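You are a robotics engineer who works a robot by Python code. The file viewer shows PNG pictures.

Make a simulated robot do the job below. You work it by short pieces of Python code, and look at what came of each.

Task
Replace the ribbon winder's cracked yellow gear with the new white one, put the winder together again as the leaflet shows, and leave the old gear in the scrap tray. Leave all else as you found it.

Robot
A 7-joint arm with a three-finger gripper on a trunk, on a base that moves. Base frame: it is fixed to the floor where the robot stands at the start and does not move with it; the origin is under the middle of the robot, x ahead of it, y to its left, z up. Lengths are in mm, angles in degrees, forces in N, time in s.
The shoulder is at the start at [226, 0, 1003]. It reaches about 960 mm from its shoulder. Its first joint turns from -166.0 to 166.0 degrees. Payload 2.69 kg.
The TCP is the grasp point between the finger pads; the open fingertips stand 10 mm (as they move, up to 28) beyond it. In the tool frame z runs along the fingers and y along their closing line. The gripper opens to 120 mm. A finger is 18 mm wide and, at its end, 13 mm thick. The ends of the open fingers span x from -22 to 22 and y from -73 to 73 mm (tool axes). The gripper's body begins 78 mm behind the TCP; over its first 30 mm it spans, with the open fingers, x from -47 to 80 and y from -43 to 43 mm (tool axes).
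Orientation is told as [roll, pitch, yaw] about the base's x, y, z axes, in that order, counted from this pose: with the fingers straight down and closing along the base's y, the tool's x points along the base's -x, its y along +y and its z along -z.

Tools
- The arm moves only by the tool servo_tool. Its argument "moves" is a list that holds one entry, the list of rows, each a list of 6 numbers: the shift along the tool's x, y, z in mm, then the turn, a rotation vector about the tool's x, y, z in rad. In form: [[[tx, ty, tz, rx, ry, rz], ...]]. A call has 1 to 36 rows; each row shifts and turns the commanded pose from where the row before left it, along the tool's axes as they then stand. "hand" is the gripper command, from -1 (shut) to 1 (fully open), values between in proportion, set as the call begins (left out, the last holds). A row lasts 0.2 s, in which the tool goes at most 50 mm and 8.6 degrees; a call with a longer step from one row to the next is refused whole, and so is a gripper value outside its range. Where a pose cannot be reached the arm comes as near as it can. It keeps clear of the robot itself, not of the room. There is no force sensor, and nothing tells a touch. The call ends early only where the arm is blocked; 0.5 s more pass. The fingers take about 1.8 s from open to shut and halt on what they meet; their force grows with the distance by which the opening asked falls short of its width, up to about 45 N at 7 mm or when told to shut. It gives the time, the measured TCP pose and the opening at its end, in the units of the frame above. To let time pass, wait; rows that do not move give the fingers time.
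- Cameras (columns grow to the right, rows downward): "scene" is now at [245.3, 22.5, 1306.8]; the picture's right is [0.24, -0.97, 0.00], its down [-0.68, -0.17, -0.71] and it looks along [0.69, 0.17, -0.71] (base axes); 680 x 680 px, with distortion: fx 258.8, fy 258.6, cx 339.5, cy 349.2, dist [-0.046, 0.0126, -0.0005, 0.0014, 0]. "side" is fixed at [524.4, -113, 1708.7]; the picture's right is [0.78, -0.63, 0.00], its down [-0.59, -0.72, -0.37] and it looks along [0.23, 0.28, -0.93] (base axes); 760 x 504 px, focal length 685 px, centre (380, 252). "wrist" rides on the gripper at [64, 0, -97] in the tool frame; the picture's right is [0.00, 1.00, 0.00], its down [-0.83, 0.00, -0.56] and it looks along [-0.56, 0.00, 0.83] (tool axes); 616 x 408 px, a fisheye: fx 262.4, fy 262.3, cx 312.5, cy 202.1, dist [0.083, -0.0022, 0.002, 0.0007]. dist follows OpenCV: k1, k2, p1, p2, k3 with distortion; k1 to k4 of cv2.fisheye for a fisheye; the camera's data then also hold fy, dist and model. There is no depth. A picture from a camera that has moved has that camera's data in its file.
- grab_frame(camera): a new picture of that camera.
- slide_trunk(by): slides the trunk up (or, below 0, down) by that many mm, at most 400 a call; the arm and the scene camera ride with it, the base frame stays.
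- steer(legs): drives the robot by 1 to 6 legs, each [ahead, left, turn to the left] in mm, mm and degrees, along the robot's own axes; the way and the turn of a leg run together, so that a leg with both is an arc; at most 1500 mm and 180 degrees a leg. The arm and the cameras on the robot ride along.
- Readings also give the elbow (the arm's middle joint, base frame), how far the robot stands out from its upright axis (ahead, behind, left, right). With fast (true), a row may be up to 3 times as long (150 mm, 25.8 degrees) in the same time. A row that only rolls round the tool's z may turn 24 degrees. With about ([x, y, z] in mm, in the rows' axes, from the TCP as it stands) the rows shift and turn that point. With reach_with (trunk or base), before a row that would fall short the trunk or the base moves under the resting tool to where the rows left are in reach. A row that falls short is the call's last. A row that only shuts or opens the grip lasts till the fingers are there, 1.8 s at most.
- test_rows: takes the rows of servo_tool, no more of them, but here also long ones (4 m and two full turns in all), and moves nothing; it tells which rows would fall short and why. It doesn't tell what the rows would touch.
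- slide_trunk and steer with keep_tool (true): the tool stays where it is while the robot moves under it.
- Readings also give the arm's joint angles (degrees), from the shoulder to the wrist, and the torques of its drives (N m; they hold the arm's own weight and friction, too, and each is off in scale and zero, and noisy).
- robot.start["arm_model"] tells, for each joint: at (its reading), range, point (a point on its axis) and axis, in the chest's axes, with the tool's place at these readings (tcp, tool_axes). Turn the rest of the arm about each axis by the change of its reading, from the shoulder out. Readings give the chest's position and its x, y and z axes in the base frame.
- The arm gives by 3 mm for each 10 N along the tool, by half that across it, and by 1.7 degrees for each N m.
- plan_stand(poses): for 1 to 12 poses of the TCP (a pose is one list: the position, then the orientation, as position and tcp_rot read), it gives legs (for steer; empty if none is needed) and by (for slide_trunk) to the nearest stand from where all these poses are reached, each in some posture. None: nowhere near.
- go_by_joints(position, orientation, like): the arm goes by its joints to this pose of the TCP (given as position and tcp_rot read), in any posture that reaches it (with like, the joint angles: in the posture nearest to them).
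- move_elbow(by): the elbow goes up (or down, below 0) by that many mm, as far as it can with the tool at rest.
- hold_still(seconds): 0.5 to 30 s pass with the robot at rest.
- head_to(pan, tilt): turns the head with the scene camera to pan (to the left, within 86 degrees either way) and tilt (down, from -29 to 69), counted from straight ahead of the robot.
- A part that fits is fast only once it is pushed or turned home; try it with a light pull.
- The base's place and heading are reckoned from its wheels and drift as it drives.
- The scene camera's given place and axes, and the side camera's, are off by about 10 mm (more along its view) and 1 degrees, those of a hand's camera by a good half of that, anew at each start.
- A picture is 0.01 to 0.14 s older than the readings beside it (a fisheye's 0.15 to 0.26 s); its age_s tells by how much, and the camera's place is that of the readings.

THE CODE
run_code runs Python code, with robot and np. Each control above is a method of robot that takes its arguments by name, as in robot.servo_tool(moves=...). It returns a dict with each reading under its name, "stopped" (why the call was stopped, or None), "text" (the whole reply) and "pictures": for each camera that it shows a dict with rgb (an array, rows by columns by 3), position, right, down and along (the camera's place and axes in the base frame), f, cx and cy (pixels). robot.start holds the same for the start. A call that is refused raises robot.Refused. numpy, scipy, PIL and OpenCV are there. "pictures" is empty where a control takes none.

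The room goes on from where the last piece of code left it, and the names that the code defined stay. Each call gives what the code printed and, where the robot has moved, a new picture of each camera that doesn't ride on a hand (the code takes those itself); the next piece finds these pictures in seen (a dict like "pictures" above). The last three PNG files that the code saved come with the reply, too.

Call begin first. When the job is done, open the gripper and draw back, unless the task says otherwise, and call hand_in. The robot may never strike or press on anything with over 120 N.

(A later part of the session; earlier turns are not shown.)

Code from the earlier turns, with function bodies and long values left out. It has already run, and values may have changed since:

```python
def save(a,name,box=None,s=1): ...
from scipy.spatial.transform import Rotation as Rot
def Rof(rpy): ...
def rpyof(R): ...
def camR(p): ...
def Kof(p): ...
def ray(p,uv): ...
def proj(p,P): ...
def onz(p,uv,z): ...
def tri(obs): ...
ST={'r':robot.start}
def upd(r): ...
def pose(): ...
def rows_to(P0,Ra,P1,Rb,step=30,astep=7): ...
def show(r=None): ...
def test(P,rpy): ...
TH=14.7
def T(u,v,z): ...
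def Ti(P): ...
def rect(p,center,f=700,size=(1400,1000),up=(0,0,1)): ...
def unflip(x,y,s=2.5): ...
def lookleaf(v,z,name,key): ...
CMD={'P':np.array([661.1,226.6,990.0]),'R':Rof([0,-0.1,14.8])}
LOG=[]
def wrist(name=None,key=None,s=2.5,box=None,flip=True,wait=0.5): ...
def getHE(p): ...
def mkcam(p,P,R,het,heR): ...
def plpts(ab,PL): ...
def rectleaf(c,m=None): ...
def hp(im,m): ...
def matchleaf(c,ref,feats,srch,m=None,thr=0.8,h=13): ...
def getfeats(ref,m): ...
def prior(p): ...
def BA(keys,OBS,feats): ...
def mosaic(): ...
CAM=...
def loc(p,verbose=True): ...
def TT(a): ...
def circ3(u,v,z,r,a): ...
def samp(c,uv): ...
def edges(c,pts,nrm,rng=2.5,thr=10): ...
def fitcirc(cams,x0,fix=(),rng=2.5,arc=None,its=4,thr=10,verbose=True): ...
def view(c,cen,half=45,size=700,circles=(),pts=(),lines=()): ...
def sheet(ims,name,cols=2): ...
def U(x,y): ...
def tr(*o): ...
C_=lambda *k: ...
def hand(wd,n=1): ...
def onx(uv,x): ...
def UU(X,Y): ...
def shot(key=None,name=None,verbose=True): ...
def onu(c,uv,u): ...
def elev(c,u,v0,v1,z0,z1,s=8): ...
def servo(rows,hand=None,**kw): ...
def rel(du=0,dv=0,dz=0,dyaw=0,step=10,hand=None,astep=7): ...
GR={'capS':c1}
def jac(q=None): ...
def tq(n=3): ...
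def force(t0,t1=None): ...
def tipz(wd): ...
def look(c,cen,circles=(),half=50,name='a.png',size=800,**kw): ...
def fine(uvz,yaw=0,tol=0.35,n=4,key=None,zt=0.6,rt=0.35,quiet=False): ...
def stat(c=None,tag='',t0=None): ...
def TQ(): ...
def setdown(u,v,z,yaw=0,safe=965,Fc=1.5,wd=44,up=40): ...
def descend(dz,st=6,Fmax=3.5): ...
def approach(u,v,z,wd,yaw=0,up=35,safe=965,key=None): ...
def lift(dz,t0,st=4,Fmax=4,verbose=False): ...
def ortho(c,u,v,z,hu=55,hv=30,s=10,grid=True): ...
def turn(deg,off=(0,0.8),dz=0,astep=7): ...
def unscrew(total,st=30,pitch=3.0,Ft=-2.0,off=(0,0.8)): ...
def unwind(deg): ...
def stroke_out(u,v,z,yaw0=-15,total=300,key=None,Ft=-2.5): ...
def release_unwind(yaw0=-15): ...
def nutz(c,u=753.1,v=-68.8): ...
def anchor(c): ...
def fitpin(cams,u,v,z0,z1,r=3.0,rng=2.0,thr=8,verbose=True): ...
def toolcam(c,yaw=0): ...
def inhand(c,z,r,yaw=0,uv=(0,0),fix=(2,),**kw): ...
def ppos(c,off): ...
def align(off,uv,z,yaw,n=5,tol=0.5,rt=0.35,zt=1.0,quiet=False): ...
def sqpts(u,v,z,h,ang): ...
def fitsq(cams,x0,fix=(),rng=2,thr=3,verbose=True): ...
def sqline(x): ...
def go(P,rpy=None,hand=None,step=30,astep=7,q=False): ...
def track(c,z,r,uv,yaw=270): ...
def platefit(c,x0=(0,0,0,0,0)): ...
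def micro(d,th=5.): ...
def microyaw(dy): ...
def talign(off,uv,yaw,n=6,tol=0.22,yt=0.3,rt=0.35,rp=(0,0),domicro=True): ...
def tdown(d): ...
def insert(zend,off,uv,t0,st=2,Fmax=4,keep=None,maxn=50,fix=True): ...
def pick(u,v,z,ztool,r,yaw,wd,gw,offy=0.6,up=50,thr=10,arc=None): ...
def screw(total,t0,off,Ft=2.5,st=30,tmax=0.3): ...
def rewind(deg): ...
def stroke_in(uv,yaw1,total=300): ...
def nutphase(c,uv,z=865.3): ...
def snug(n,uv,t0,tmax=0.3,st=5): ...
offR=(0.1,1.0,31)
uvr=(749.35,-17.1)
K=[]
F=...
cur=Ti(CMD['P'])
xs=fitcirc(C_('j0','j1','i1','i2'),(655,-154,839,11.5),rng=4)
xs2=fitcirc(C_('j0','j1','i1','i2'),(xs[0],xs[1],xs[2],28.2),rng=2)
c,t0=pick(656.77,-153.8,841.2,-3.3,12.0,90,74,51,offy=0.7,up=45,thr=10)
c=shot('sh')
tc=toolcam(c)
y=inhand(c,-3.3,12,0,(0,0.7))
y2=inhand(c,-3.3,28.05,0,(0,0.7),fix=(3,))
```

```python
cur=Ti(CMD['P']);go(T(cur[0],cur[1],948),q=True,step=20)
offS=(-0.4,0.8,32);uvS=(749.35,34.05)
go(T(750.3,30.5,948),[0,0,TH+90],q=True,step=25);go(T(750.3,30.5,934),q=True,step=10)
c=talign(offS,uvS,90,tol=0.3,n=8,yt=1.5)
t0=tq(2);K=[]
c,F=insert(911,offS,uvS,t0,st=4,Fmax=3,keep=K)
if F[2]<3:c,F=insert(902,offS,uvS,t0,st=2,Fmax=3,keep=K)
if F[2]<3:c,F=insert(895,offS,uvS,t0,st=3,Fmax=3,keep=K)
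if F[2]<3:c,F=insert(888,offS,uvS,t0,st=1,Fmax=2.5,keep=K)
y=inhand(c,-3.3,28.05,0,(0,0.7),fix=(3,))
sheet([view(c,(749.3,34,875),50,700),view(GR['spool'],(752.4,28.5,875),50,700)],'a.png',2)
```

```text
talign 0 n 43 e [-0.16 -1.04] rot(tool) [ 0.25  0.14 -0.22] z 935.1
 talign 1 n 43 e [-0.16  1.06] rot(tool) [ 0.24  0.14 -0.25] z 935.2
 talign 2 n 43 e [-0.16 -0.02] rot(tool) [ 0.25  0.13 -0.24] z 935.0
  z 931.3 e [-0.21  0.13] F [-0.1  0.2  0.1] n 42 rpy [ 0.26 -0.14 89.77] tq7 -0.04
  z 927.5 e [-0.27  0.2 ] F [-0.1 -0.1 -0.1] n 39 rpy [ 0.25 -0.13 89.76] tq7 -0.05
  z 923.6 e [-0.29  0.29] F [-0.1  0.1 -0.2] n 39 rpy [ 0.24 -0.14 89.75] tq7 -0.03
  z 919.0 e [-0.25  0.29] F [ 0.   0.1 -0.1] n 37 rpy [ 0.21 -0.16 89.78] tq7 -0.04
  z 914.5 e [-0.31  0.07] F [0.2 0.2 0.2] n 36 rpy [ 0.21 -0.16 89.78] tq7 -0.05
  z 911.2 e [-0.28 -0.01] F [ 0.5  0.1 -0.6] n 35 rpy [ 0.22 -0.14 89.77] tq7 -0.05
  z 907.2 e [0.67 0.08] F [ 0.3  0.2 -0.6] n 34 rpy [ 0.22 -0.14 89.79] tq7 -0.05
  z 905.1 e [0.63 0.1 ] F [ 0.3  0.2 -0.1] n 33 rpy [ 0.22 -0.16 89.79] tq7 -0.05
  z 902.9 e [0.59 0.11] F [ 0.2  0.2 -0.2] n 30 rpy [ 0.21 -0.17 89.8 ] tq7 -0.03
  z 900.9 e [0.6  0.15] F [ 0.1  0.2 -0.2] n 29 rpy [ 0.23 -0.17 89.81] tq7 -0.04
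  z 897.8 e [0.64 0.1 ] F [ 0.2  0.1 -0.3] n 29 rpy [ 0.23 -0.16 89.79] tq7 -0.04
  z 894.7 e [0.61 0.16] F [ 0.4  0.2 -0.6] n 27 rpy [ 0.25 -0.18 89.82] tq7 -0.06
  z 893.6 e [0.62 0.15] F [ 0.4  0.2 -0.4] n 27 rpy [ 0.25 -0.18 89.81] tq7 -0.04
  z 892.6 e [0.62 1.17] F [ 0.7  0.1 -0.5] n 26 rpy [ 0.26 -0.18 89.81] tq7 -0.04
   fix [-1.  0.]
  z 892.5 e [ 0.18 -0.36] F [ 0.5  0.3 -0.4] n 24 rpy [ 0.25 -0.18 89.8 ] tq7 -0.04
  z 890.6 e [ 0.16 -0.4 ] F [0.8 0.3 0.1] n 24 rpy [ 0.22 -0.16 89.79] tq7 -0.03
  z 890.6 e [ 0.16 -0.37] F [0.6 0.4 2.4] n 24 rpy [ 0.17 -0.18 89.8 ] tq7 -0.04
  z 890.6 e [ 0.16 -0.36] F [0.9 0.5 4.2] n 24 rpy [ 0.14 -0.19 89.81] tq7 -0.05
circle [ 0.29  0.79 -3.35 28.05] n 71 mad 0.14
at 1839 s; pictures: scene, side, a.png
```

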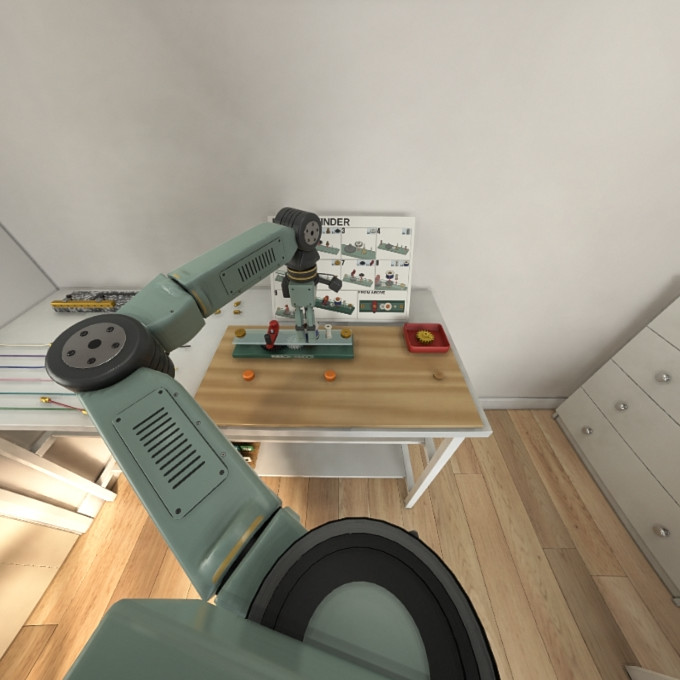

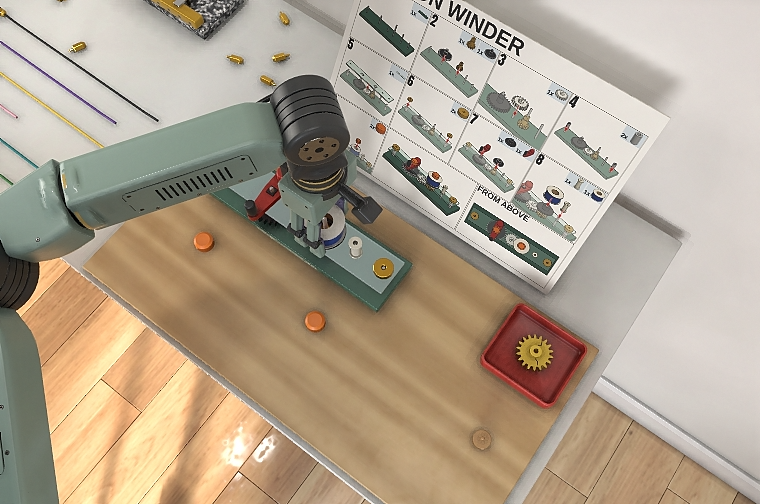

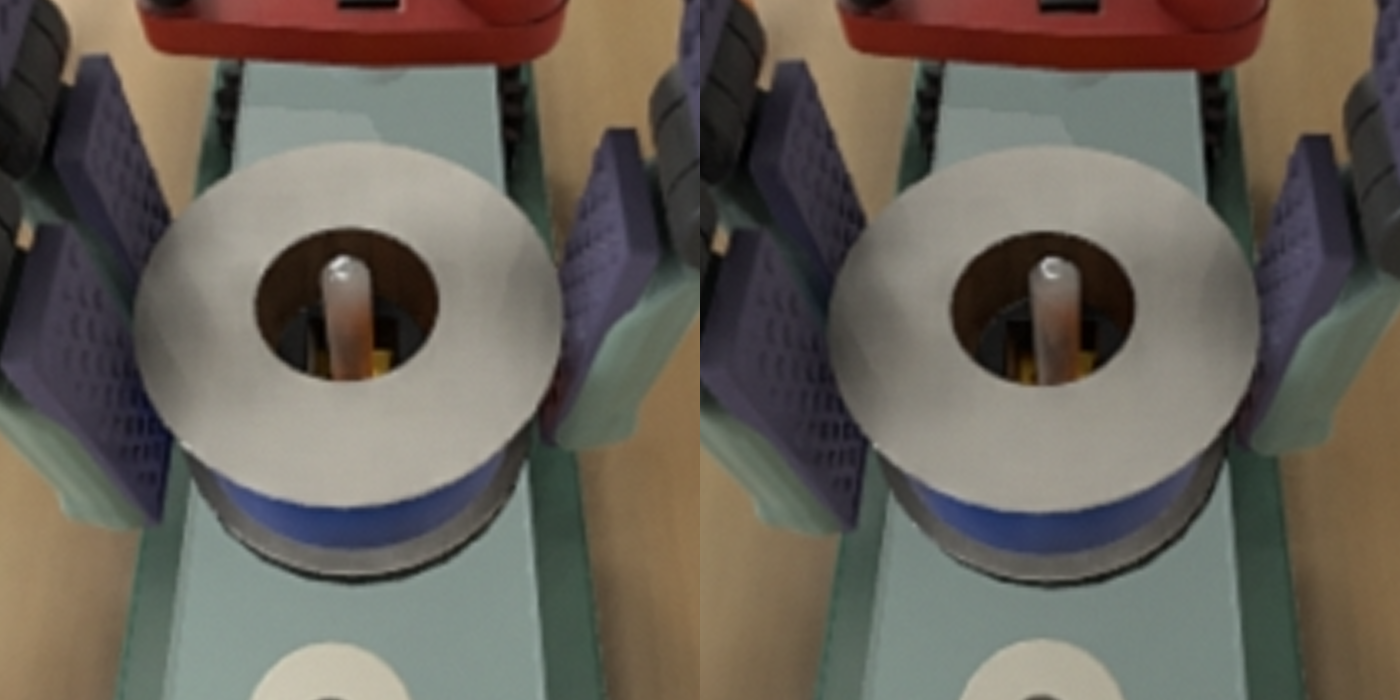

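```python
tdown(-2);hand(74,2);lift(36,tq(1),6)
c=shot('sset')
cur=Ti(CMD['P']);go(T(cur[0],cur[1],945),q=True,step=20)
c=shot('sset2')
x=fitcirc(C_('sset','sset2'),(749.4,34,887,28.05),fix=(3,))
xp=fitpin(C_('sset','sset2','h1','h3'),749.3,34.07,888,892)
go(T(646,-24,945),[0,0,TH],q=True);hand(44);shot('o0')
go(T(646,-24,890),q=True,step=18);shot('o1')
for k in ['capS','capC']:
    c=GR[k];print(k,Ti(c['P']),rpyof(c['R'])-[0,0,TH],c['width'])
    y=inhand(c,-17.8,13.35,0,(0,0.5),arc=(70,290))
xs=fitcirc(C_('o0','o1'),(646,-24,820.8,13.35),rng=4,arc=(70,290),fix=(2,))
sheet([view(CAM[k],(646,-24,820),25,600,circles=[xs]) for k in('o0','o1')]+[view(toolcam(GR['capC']),(0,0,-18),25,600,circles=[y])],'a.png',3)
```

```text
loc n 38 rms 0.06 tcp [749.18  33.56 927.33] rpy [ 0.19 -0.14 89.75] -cmd [-1.12  2.06  1.33]
loc n 42 rms 0.03 tcp [749.24  33.69 945.71] rpy [ 0.23 -0.12 89.74] -cmd [-1.06  2.19  0.71]
circle [749.11  34.52 887.1   28.05] n 144 mad 0.12
pin [749.28  34.28   3.04] n 78 mad 0.12
loc n 43 rms 0.06 tcp [646.97 -21.77 945.86] rpy [ 0.08  0.23 -0.4 ] -cmd [0.97 2.23 0.86]
loc n 27 rms 0.07 tcp [645.77 -21.43 890.27] rpy [ 0.11  0.25 -0.33] -cmd [-0.23  2.57  0.27]
capS [753.73  27.93 917.36] [-0.59  0.04  0.03] 26.3
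circle [ -0.44   0.55 -17.8   13.27] n 39 mad 0.28
capC [754.32 122.44 895.2 ] [ 0.05  0.13 -0.21] 26.3
circle [  0.08   0.68 -17.8   13.49] n 41 mad 0.17
circle [646.34 -24.04 820.8   13.29] n 89 mad 0.22
at 1853 s; pictures: scene, side, a.png
```

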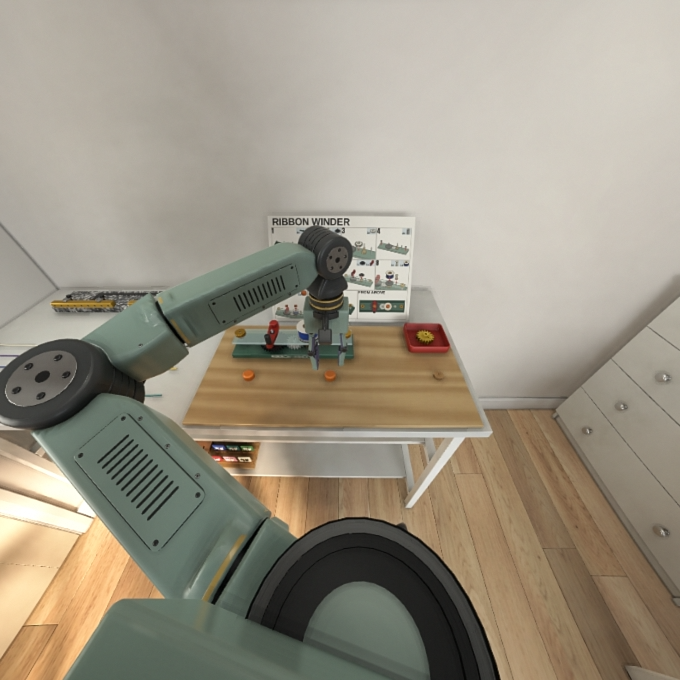

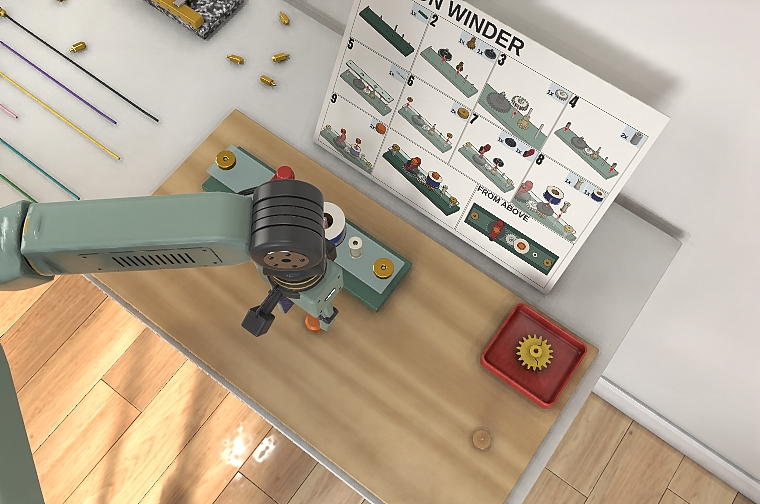

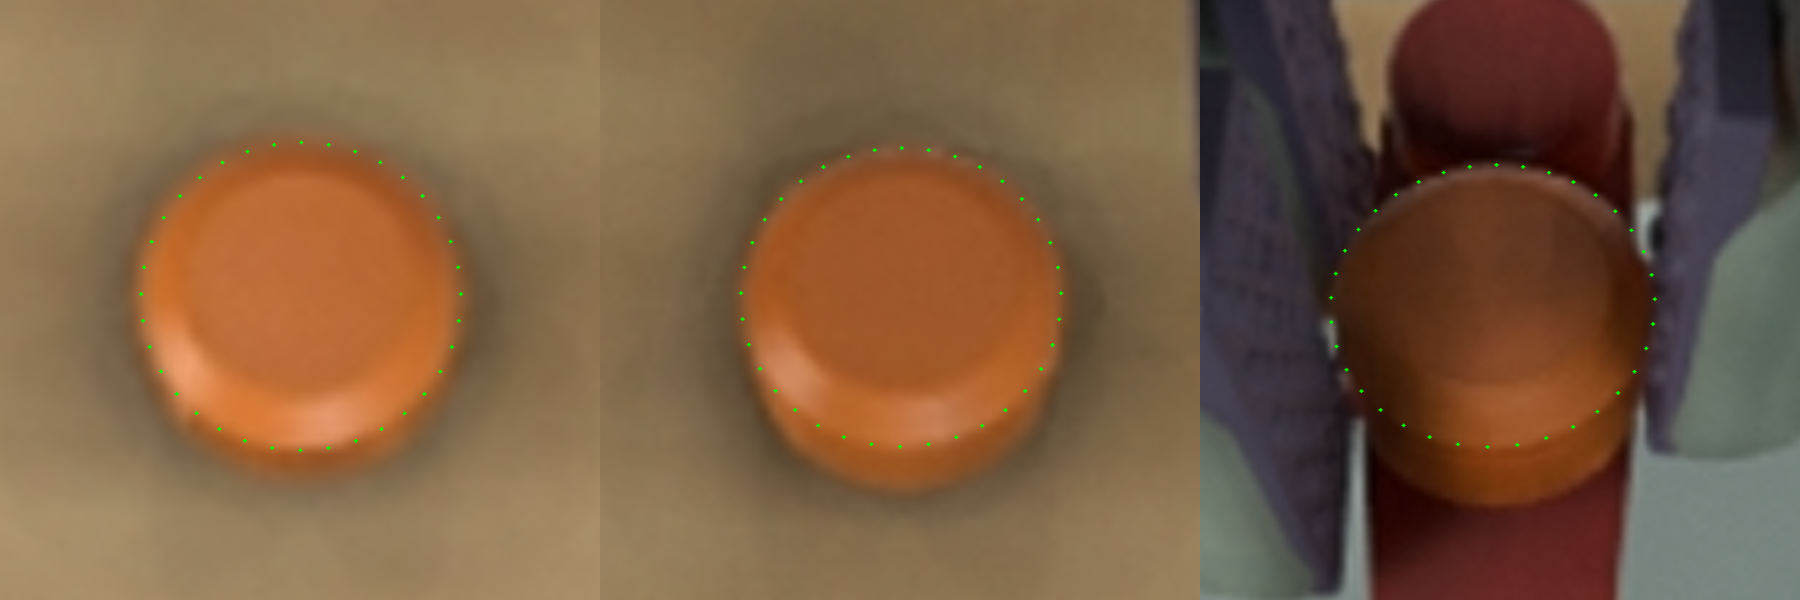

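```python
c,t0=pick(646.34,-24.04,839.8,-18.8,13.35,0,44,18,offy=0.6,up=45,thr=6,arc=(70,290))
lift(12,t0,4)
c=shot('ch');tc=toolcam(c)
y=inhand(c,-18.8,13.35,0,(0,0.6),arc=(70,290),thr=5)
yb=inhand(c,-30.5,13.35,0,(0,0.6),arc=(-60,60),thr=5,fix=(2,3))
sheet([view(tc,(0,0,-20),25,800,circles=[y,yb]),view(toolcam(GR['capS']),(0,0,-20),25,800,circles=[y,yb])],'a.png',2)
```

```text
fine 1 n 26 e [-0.41 -0.36 -0.16] rot [-0.16  0.18 -0.13] cmd [646.7  -27.28 884.12]
circle [ -0.86   0.18 -18.8   13.29] n 45 mad 0.14
circle [ -0.03   0.21 -18.8   13.25] n 45 mad 0.13
grip n 0 true [645.31 -25.64 840.33] t-c [-0.39  1.65  1.21] rpy [ 0.01 -0.12  0.17] w 26.6 F [-0.05 -0.04 -0.32]
loc n 0 rms 0.00 tcp [645.59 -25.8  851.52] rpy [ 0.01 -0.07  0.18] -cmd [-0.1   1.48  0.4 ]
circle [ -1.29   0.45 -18.8   13.32] n 39 mad 0.33
circle [  0.1    0.5  -30.5   13.35] n 25 mad 0.12
at 1870 s; pictures: scene, side, a.png
```

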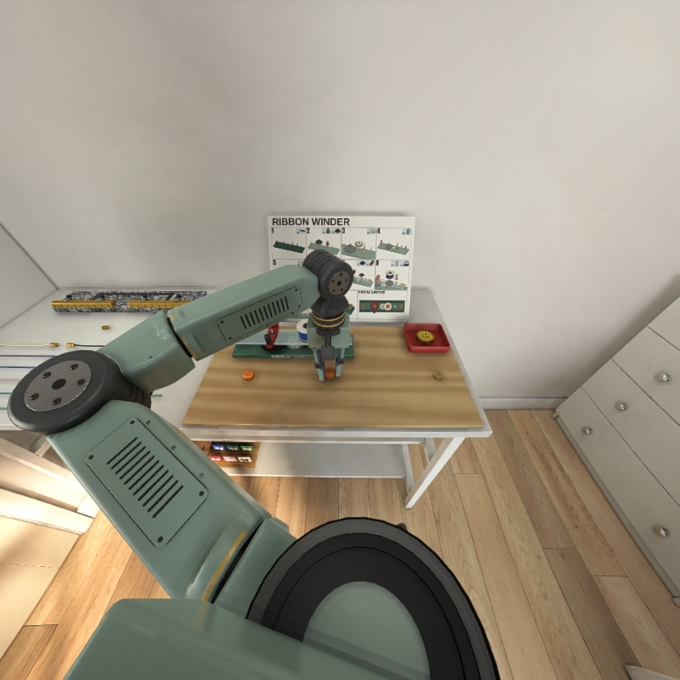

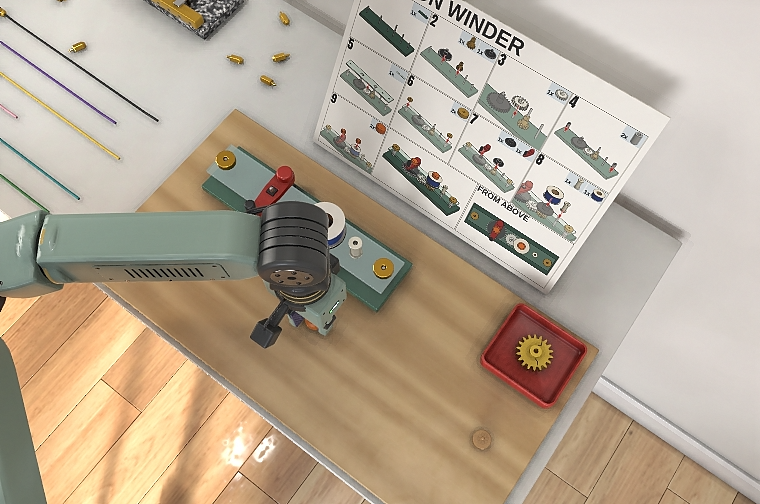

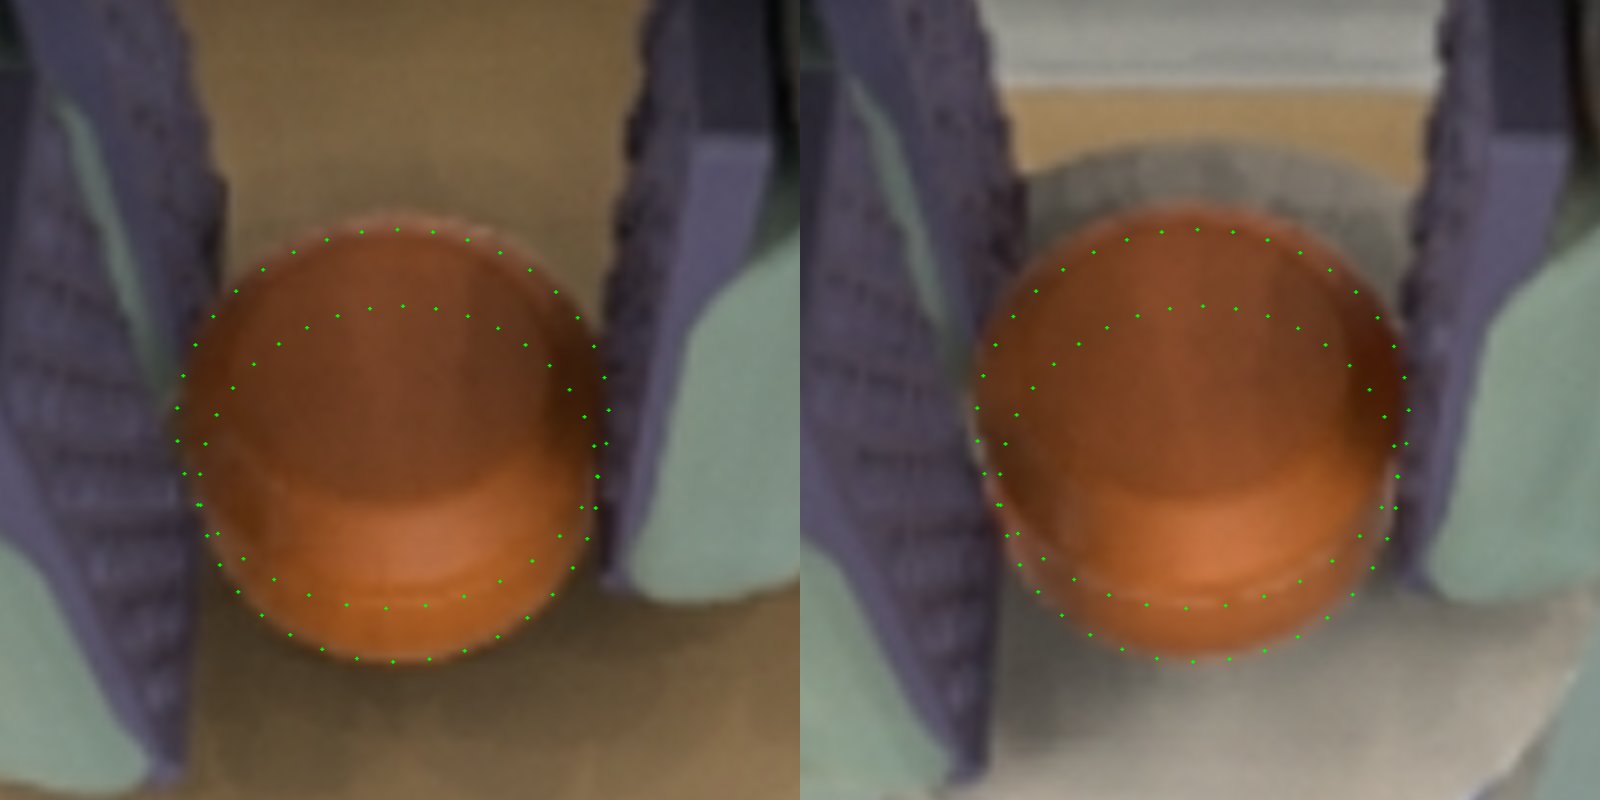

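```python
cur=Ti(CMD['P']);go(T(cur[0],cur[1],945),q=True,step=20)
offP=(0.05,0.55,30);uvS=(749.35,34.1)
go(T(748.8,31,945),[0,0,TH],q=True,step=25);go(T(748.8,31,932),q=True,step=10)
c=talign(offP,uvS,0,tol=0.22,n=10,yt=1.5)
CAM['ch2']=c
t0=tq(2);K=[]
c,F=insert(916.5,offP,uvS,t0,st=1,Fmax=5,keep=K)
sheet([view(toolcam(CAM['ch2']),(0,0,-20),30,700),view(toolcam(c),(0,0,-20),30,700)],'a.png',2)
```

```text
talign 0 n 70 e [ 1.4  -0.23] rot(tool) [-0.12 -0.15 -0.43] z 931.6
 talign 1 n 71 e [-0.64 -0.23] rot(tool) [-0.11 -0.14 -0.42] z 931.7
 talign 2 n 71 e [ 0.36 -0.21] rot(tool) [-0.12 -0.14 -0.42] z 932.7
 talign 3 n 72 e [-0.68  0.22] rot(tool) [-0.15 -0.18 -0.16] z 933.5
 talign 4 n 72 e [0.76 0.23] rot(tool) [-0.15 -0.19 -0.16] z 933.3
 talign 5 n 72 e [-0.35  0.21] rot(tool) [-0.15 -0.2  -0.17] z 933.2
 talign 6 n 72 e [-0.27  0.37] rot(tool) [-0.14 -0.15 -0.32] z 933.0
 talign 7 n 72 e [ 0.19 -0.21] rot(tool) [-0.1  -0.14 -0.15] z 932.8
  z 931.7 e [ 0.21 -0.24] F [-0.2  0.1 -0.2] n 71 rpy [-0.12  0.13 -0.16] tq7 -0.03
  z 930.7 e [ 0.23 -1.2 ] F [-0.1  0.1 -0.3] n 71 rpy [-0.11  0.14 -0.16] tq7 -0.06
   fix [ 0. -1.]
  z 929.1 e [0.71 0.48] F [ 0.2  0.1 -0.3] n 70 rpy [-0.12  0.13 -0.16] tq7 -0.05
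   fix [-1.  0.]
  z 929.1 e [-0.34  0.67] F [-0.   0.1  0.1] n 70 rpy [-0.11  0.12 -0.14] tq7 -0.04
  z 927.8 e [-0.37  0.67] F [-0.   0.1 -0.2] n 70 rpy [-0.11  0.13 -0.15] tq7 -0.04
  z 926.9 e [-0.26  0.55] F [-0.4  0.4  0.3] n 69 rpy [-0.1   0.17 -0.16] tq7 -0.05
  z 926.2 e [0.03 0.38] F [-1.1  0.5  1.1] n 68 rpy [-0.09  0.17 -0.17] tq7 -0.03
  z 926.1 e [-0.08  0.34] F [-2.6  0.6  1.9] n 68 rpy [-0.08  0.28 -0.16] tq7 -0.04
  z 925.1 e [0.17 0.25] F [-3.9  0.7  2.3] n 66 rpy [-0.07  0.34 -0.17] tq7 -0.03
   yield [1. 0.]
  z 922.6 e [0.33 0.12] F [-0.1  0.3 -0. ] n 63 rpy [-0.11  0.14 -0.15] tq7 -0.05
  z 922.5 e [0.44 0.54] F [-0.4  1.7 -0.1] n 62 rpy [-0.03  0.16 -0.16] tq7 -0.04
  z 921.6 e [0.56 0.54] F [-0.4  0.9  0.7] n 62 rpy [-0.08  0.14 -0.15] tq7 -0.05
  z 920.4 e [0.57 0.57] F [0.1 0.2 0.3] n 62 rpy [-0.1   0.09 -0.14] tq7 -0.03
  z 919.6 e [0.55 0.47] F [0.1 0.2 0.2] n 62 rpy [-0.11  0.12 -0.16] tq7 -0.03
  z 919.5 e [0.48 0.45] F [0.6 0.2 2.6] n 62 rpy [-0.12  0.03 -0.16] tq7 -0.04
  z 919.4 e [0.44 0.47] F [0.4 0.2 4.6] n 62 rpy [-0.13 -0.06 -0.15] tq7 -0.05
  z 919.4 e [0.47 0.48] F [0.5 0.2 6.4] n 62 rpy [-0.13 -0.09 -0.15] tq7 -0.05
at 1903 s; pictures: scene, side, a.png
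```

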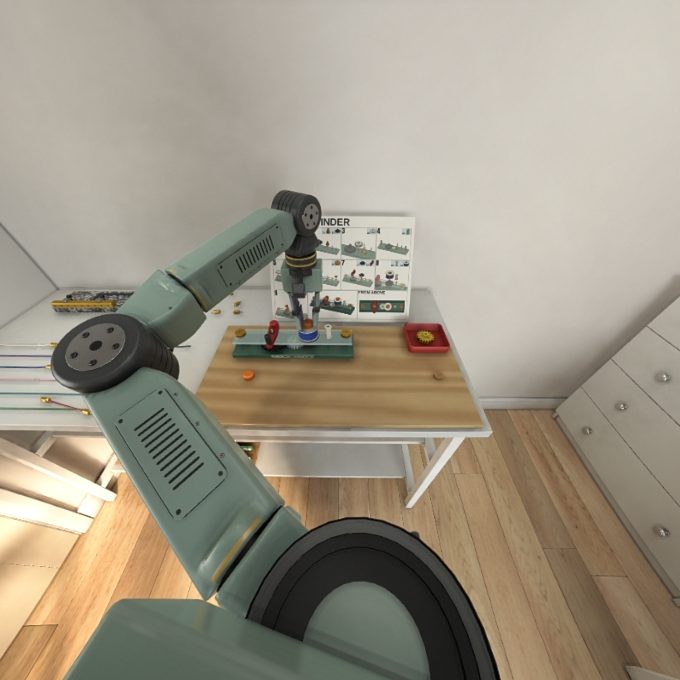

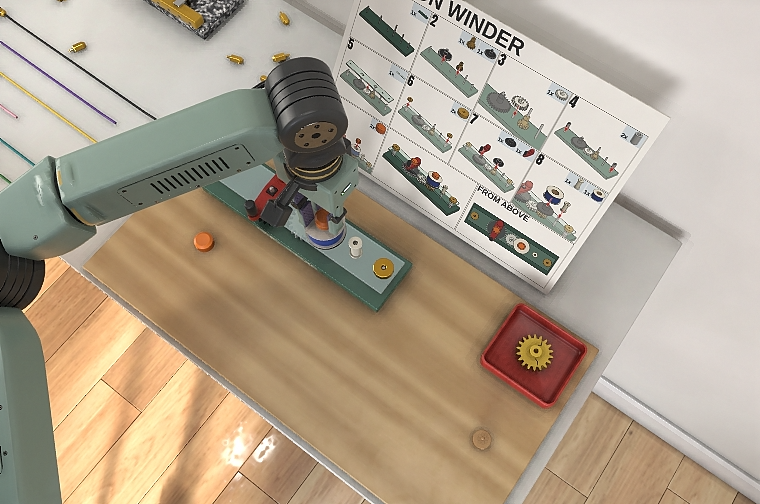

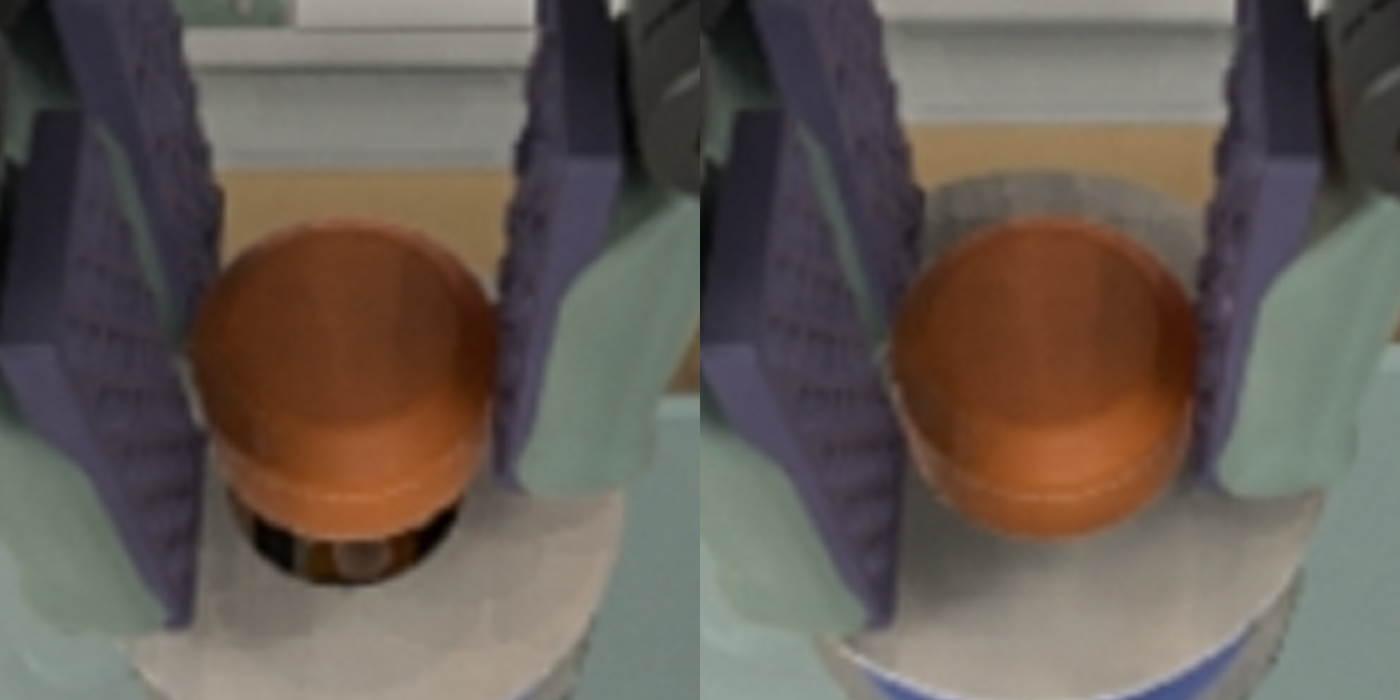

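```python
def rimfit(c):
    return inhand(c,-18.8,13.35,0,(0,0.55),arc=(110,250),thr=8,fix=(2,3),rng=2,verbose=False)
for i in range(12):
    tdown(1);c=shot(verbose=False);F=force(t0);K.append(c)
    print('z %.2f'%Ti(c['P'])[2],'cmd %.1f'%Ti(CMD['P'])[2],'F',F.round(1),'e',np.array(uvS)-ppos(c,offP)[:2],'rpy',rpyof(c['R'])-[0,0,TH],'rim',rimfit(c)[:2],'w',ST['r']['width'])
    if F[2]>21:break
sheet([view(toolcam(GR['capS']),(0,0,-20),30,700),view(toolcam(c),(0,0,-20),30,700)],'a.png',2)
print(rimfit(GR['capS']))
```

```text
z 919.38 cmd 914.0 F [0.4 0.5 8.5] e [0.51 0.5 ] rpy [-0.12 -0.13 -0.15] rim [-0.76  0.39] w 26.6
z 919.38 cmd 913.0 F [ 0.8  0.7 10.4] e [0.56 0.51] rpy [-0.12 -0.2  -0.15] rim [-0.77  0.42] w 26.6
z 919.35 cmd 912.0 F [ 0.7  0.6 12.6] e [0.57 0.54] rpy [-0.16 -0.23 -0.19] rim [-0.81  0.33] w 26.6
z 919.36 cmd 911.0 F [ 0.9  0.8 14.2] e [0.58 0.53] rpy [-0.18 -0.25 -0.19] rim [-0.9   0.34] w 26.6
z 919.38 cmd 910.0 F [ 0.7  0.7 16.6] e [0.58 0.52] rpy [-0.19 -0.27 -0.2 ] rim [-0.86  0.42] w 26.6
z 919.44 cmd 909.0 F [ 1.3  0.8 18. ] e [0.57 0.51] rpy [-0.22 -0.29 -0.19] rim [-1.19  0.35] w 26.6
STOPPED None [-0.71  3.37 11.6 ]
Traceback (most recent call last):
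  File "code112", line 4, in <module>
    tdown(1);c=shot(verbose=False);F=force(t0);K.append(c)
    ~~~~~^^^
  File "code67", line 1, in tdown
    def tdown(d): return servo([[0,0,float(d)/np.ceil(abs(d)/4),0,0,0]]*int(np.ceil(abs(d)/4)))
                         ~~~~~^^^^^^^^^^^^^^^^^^^^^^^^^^^^^^^^^^^^^^^^^^^^^^^^^^^^^^^^^^^^^^^^^
  File "code17", line 10, in servo
    print('STOPPED',r['stopped'],Ti(P-CMD['P']));CMD['P'],CMD['R']=pose();raise RuntimeError('short')
                                                                          ^^^^^^^^^^^^^^^^^^^^^^^^^^^
RuntimeError: short
at 1908 s; pictures: scene, side
```

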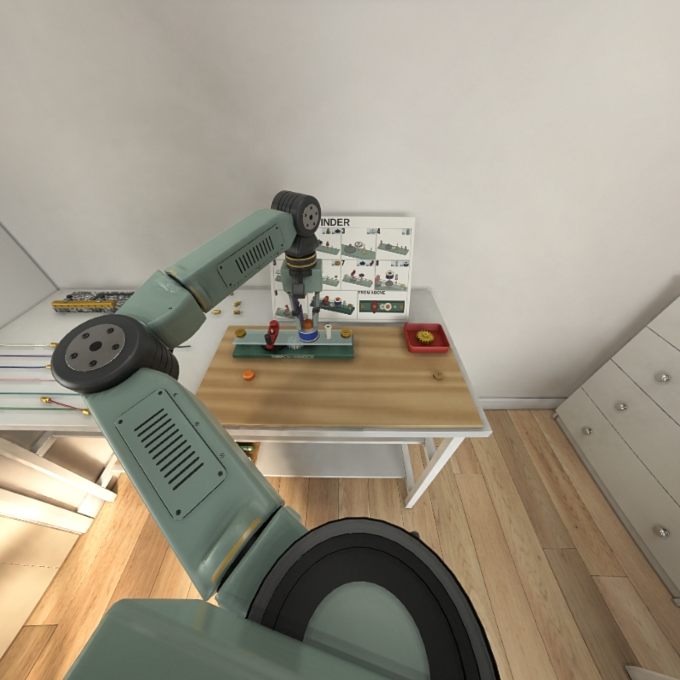

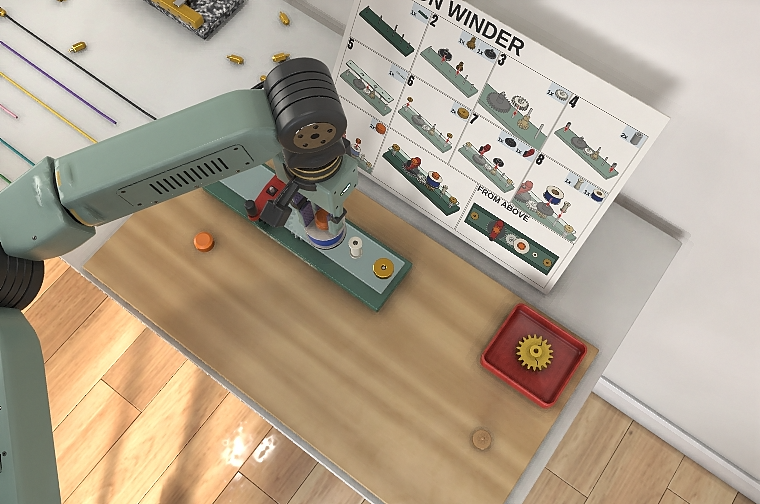

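```python
P_,R_=pose();CMD['P']=LOG[-1][1].copy();CMD['R']=Rot.from_rotvec(-np.radians(LOG[-1][3])).as_matrix()@R_
c=shot(verbose=False);print('z %.2f'%Ti(c['P'])[2],'cmd',Ti(CMD['P']),rpyof(CMD['R']),force(t0))
def pr():
    c=shot(verbose=False);F=force(t0);K.append(c)
    print('z %.2f'%Ti(c['P'])[2],'cmd %.1f'%Ti(CMD['P'])[2],'F',F.round(1),'e',np.array(uvS)-ppos(c,offP)[:2],'rpy',rpyof(c['R'])-[0,0,TH],'rim',rimfit(c)[:2],'w',ST['r']['width']);return c,F
tdown(-4);pr();tdown(-4);pr();tdown(-2);c,F=pr()
for i in range(4):
    tdown(-1);c,F=pr()
    if F[2]<-2.5 or Ti(c['P'])[2]>920.8:break
sheet([view(toolcam(GR['capS']),(0,0,-20),30,700),view(toolcam(c),(0,0,-20),30,700)],'a.png',2)
print(rimfit(GR['capS']))
```

```text
z 912.69 cmd [748.55  30.36 908.  ] [-0.   0.  14.7] [ 1.29  1.05 19.62]
z 919.44 cmd 912.0 F [ 0.9  0.7 14.3] e [0.55 0.53] rpy [-0.27 -0.27 -0.19] rim [-1.   0.4] w 26.6
z 919.61 cmd 916.0 F [0.3 2.5 5.3] e [0.59 0.39] rpy [-0.22 -0.06 -0.14] rim [-0.59  0.54] w 26.6
z 919.97 cmd 918.0 F [0.6 2.7 0.8] e [0.71 0.22] rpy [-0.21  0.02 -0.08] rim [-0.95  0.39] w 26.6
z 919.98 cmd 919.0 F [0.5 2.6 0.8] e [0.68 0.25] rpy [-0.13  0.01 -0.08] rim [-1.31  0.32] w 26.6
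z 920.08 cmd 920.0 F [ 0.   0.7 -2.8] e [0.67 0.19] rpy [-0.08  0.13 -0.12] rim [-1.11  0.35] w 26.6
[  0.62   1.05 -18.8   13.35]
at 1913 s; pictures: scene, side, a.png
```

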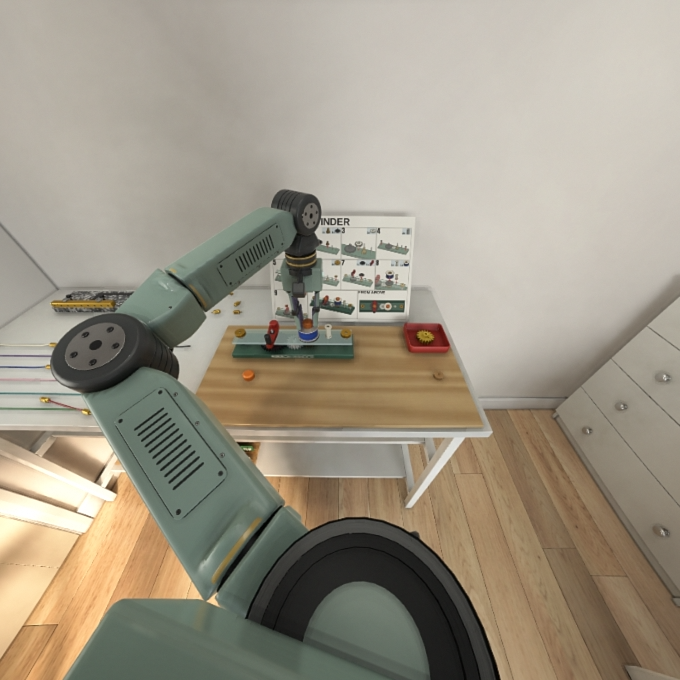

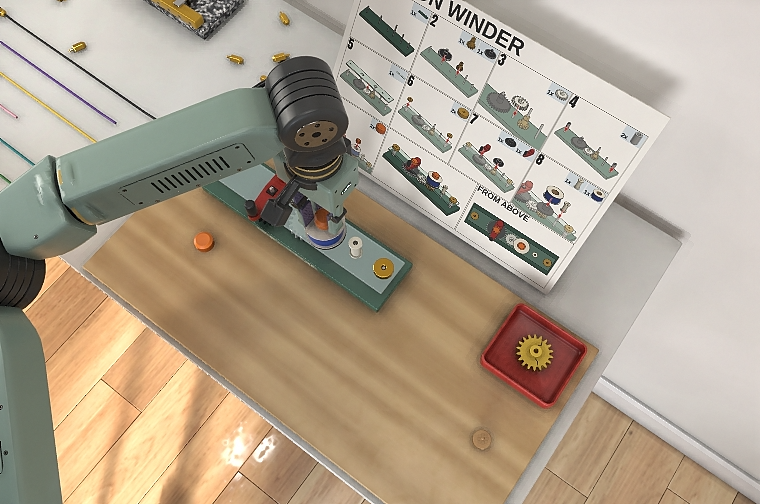

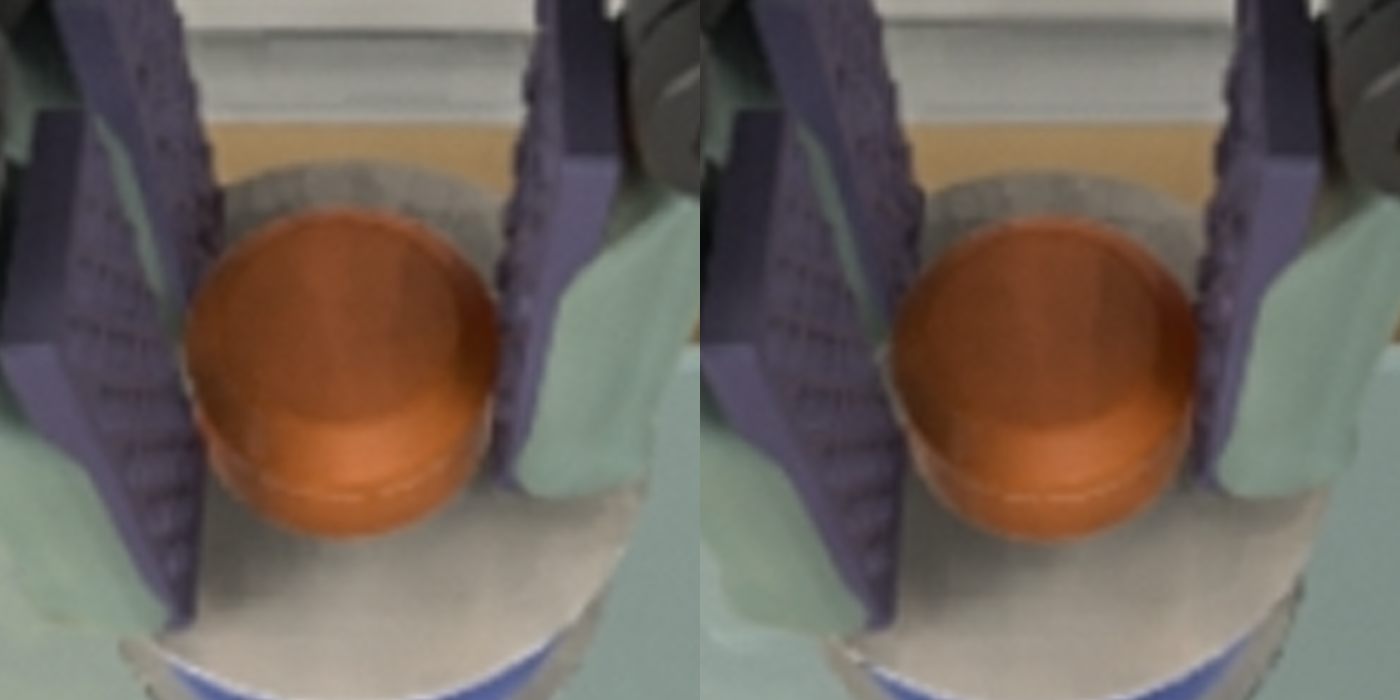

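```python
for key in ['capS','capC']:
    P=GR[key]['P'];print(key,Ti(P))
    n=0
    for l in LOG:
        if l[0]<900 and np.linalg.norm((l[1]-P)[:2])<4 and -3<l[1][2]-P[2]<22:
            print('  t %.1f'%l[0],'cmd',Ti(l[1]),'diff',Ti(l[2]));n+=1
            if n>40:break
print('now')
for l in LOG[-32:]:print('  t %.1f'%l[0],'cmd',Ti(l[1]),'diff',Ti(l[2]))
```

```text
capS [753.73  27.93 917.36]
  t 82.9 cmd [753.72  26.94 919.76] diff [ 0.41  1.62 -1.96]
  t 83.8 cmd [753.56  27.02 918.98] diff [ 0.16  1.56 -0.88]
  t 86.0 cmd [753.56  27.02 918.98] diff [ 0.14  1.46 -0.88]
  t 86.9 cmd [753.56  27.02 920.48] diff [ 0.14  1.46 -2.38]
  t 87.8 cmd [753.56  27.02 921.98] diff [ 0.23  1.43 -3.88]
  t 89.0 cmd [753.56  27.02 923.48] diff [ 0.23  1.02 -0.28]
  t 90.6 cmd [753.56  27.02 933.48] diff [-1.4   1.14 -0.08]
  t 184.2 cmd [753.4  28.2 930. ] diff [-1.11  0.03 -1.2 ]
  t 185.4 cmd [753.4   28.2  924.43] diff [-0.42  1.5  -1.23]
  t 186.1 cmd [753.4   28.2  918.86] diff [ 0.62  0.71 -0.56]
  t 324.7 cmd [752.9  28.2 933.5] diff [ 0.55  2.1  -1.4 ]
  t 325.5 cmd [751.86  27.66 933.69] diff [ 0.65  1.44 -0.89]
  t 326.6 cmd [751.74  27.14 933.83] diff [ 1.4   1.58 -1.33]
  t 327.7 cmd [751.74  27.14 928.33] diff [0.68 1.98 0.47]
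  t 328.4 cmd [751.74  27.14 922.83] diff [-0.58  2.31 -1.53]
  t 329.1 cmd [751.74  27.14 917.33] diff [ 0.74  1.03 -0.33]
  t 345.3 cmd [751.11  26.65 922.02] diff [ 0.45  1.56 -0.32]
  t 346.4 cmd [751.11  26.65 930.02] diff [1.04 2.23 0.18]
  t 347.4 cmd [751.11  26.65 938.02] diff [-0.11  1.4   0.18]
capC [754.32 122.44 895.2 ]
  t 130.7 cmd [753.03 122.62 897.87] diff [-0.55  1.29 -0.37]
  t 131.7 cmd [753.74 121.71 895.81] diff [-0.1   0.34 -0.01]
  t 132.5 cmd [753.32 121.71 895.76] diff [-0.86  0.96 -0.16]
  t 133.6 cmd [753.88 121.73 895.66] diff [0.04 1.8  0.14]
  t 135.5 cmd [753.88 121.73 895.66] diff [-0.06  1.42  0.04]
  t 136.5 cmd [753.88 121.73 897.16] diff [-0.06  1.42 -1.46]
  t 137.4 cmd [753.88 121.73 898.66] diff [-0.04  1.51 -2.96]
  t 138.4 cmd [753.88 121.73 900.16] diff [ 0.06  1.08 -0.16]
  t 139.4 cmd [753.88 121.73 901.66] diff [ 1.2   1.5  -1.46]
  t 141.1 cmd [753.88 121.73 911.66] diff [ 0.3   0.81 -0.26]
now
  t 1886.1 cmd [748.55  31.36 931.  ] diff [-0.55  4.19  1.9 ]
  t 1887.2 cmd [748.55  31.36 930.  ] diff [0.47 4.13 1.  ]
  t 1888.1 cmd [748.55  30.36 930.  ] diff [0.4 3.7 0.5]
  t 1888.7 cmd [748.55  30.36 929.  ] diff [-1.16  2.87  0.8 ]
  t 1889.7 cmd [749.55  30.36 929.  ] diff [-0.5   3.68  1.2 ]
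  t 1890.2 cmd [749.55  30.36 928.  ] diff [-1.93  3.74  0.3 ]
  t 1891.1 cmd [749.55  30.36 927.  ] diff [0.66 2.96 0.9 ]
  t 1892.0 cmd [749.55  30.36 926.  ] diff [0.57 3.4  1.7 ]
  t 1893.0 cmd [749.55  30.36 925.  ] diff [0.37 3.45 2.2 ]
  t 1893.9 cmd [749.55  30.36 924.  ] diff [-0.67  3.82  2.3 ]
  t 1894.7 cmd [749.55  30.36 923.  ] diff [-0.54  3.89  3.3 ]
  t 1895.8 cmd [748.55  30.36 923.  ] diff [1.58 2.26 0.8 ]
  t 1896.3 cmd [748.55  30.36 922.  ] diff [-0.28  3.47  1.8 ]
  t 1897.2 cmd [748.55  30.36 921.  ] diff [-0.48  3.1   2.7 ]
  t 1898.2 cmd [748.55  30.36 920.  ] diff [0.1  2.95 3.1 ]
  t 1899.1 cmd [748.55  30.36 919.  ] diff [-1.03  3.35  3.2 ]
  t 1900.1 cmd [748.55  30.36 918.  ] diff [-0.42  3.3   1.7 ]
  t 1900.9 cmd [748.55  30.36 917.  ] diff [-0.42  3.3   2.7 ]
  t 1901.7 cmd [748.55  30.36 916.  ] diff [-0.42  3.3   3.6 ]
  t 1902.5 cmd [748.55  30.36 915.  ] diff [-0.42  3.3   4.6 ]
  t 1903.3 cmd [748.55  30.36 914.  ] diff [-0.52  3.32  5.6 ]
  t 1904.1 cmd [748.55  30.36 913.  ] diff [-0.64  3.25  6.6 ]
  t 1904.9 cmd [748.55  30.36 912.  ] diff [-0.62  3.35  7.6 ]
  t 1905.7 cmd [748.55  30.36 911.  ] diff [-0.62  3.35  8.6 ]
  t 1906.5 cmd [748.55  30.36 910.  ] diff [-0.62  3.35  9.6 ]
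  t 1907.3 cmd [748.55  30.36 909.  ] diff [-0.62  3.35 10.6 ]
  t 1908.1 cmd [748.55  30.36 908.  ] diff [-0.71  3.37 11.6 ]
  t 1909.0 cmd [748.55  30.36 912.  ] diff [-0.62  3.35  7.6 ]
  t 1909.9 cmd [748.55  30.36 916.  ] diff [-0.52  3.32  3.6 ]
  t 1910.9 cmd [748.55  30.36 918.  ] diff [-0.64  3.66  2.2 ]
  t 1911.7 cmd [748.55  30.36 919.  ] diff [-0.66  3.57  1.2 ]
  t 1912.7 cmd [748.55  30.36 920.  ] diff [-0.57  3.54  0.2 ]
at 1913 s; pictures: none, as the robot has not moved
```

```python
tdown(-1);c,F=pr();upd(robot.hold_still(seconds=1.0));c,F=pr()
tdown(2);pr();tdown(3);pr();tdown(-3);pr()
```

```text
z 920.01 cmd 921.0 F [-3.   0.6 -4.8] e [0.66 0.24] rpy [-0.07  0.31 -0.14] rim [-1.    0.44] w 26.6
z 920.01 cmd 921.0 F [-3.   0.5 -4.9] e [0.7  0.19] rpy [ 0.1   0.36 -0.16] rim [-1.21  0.33] w 26.6
z 919.91 cmd 919.0 F [-0.2  2.8 -0.7] e [0.62 0.23] rpy [ 0.13  0.19 -0.15] rim [-1.45  0.36] w 26.6
z 919.97 cmd 916.0 F [-0.3  1.2  5.4] e [0.59 0.18] rpy [ 0.04  0.05 -0.23] rim [-1.34  0.37] w 26.6
z 919.99 cmd 919.0 F [-0.   0.5  0.6] e [0.56 0.18] rpy [ 0.01  0.11 -0.22] rim [-1.25  0.36] w 26.6
at 1918 s; pictures: scene, side
```

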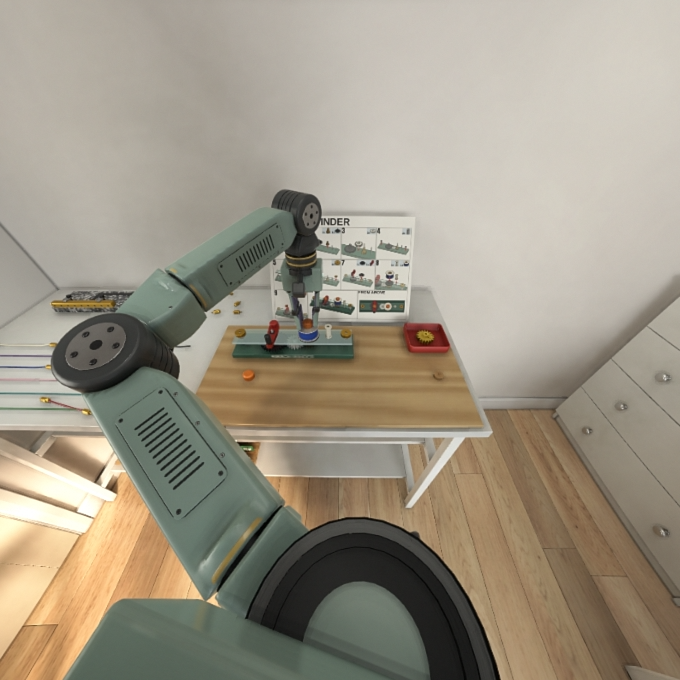

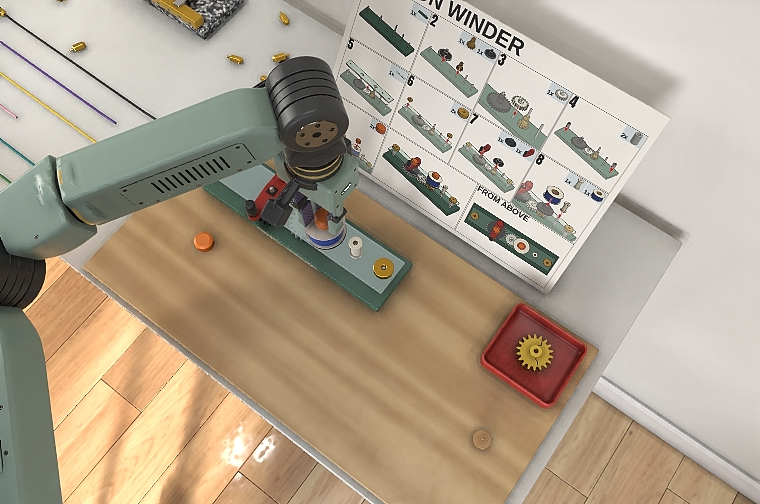

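```python
hand(44,2);lift(12,tq(1),4)
c=shot('cSset')
cur=Ti(CMD['P']);go(T(cur[0],cur[1],950),q=True,step=15)
c=shot('cSset2')
x=fitcirc(C_('cSset','cSset2'),(749.35,34.1,899.5,13.35),arc=(70,290),fix=(3,),thr=8)
go(T(748,126,950),q=True);shot('u0')
xc=fitpin(C_('u0','cSset2'),749.62,128.65,867,871)
go(T(646,175,945),[0,0,TH],q=True);shot('o2')
go(T(646,175,890),q=True,step=18);shot('o3')
xs=fitcirc(C_('o2','o3'),(646,177,820.8,13.35),rng=4,arc=(70,290),fix=(2,))
sheet([view(CAM[k],(646,177,820),25,600,circles=[xs]) for k in('o2','o3')]+[view(CAM['u0'],(749.35,34.1,890),40,600,circles=[x])],'a.png',3)
```

```text
loc n 74 rms 0.07 tcp [748.66  32.78 932.16] rpy [ 0.02  0.1  -0.19] -cmd [0.1  2.42 1.16]
loc n 78 rms 0.07 tcp [749.27  32.94 950.99] rpy [ 0.04  0.09 -0.17] -cmd [0.71 2.58 0.99]
circle [749.89  33.83 898.52  13.35] n 90 mad 0.15
loc n 94 rms 0.04 tcp [748.34 128.84 950.45] rpy [-0.    0.15 -0.2 ] -cmd [0.34 2.84 0.45]
pin [750.05 128.68   2.9 ] n 33 mad 0.11
loc n 78 rms 0.06 tcp [646.45 177.81 946.96] rpy [ 0.03  0.1  -0.18] -cmd [0.45 2.81 1.96]
loc n 37 rms 0.06 tcp [646.66 177.83 891.3 ] rpy [ 0.01  0.03 -0.18] -cmd [0.66 2.83 1.3 ]
circle [645.6  176.49 820.8   13.35] n 90 mad 0.12
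at 1929 s; pictures: scene, side, a.png
```

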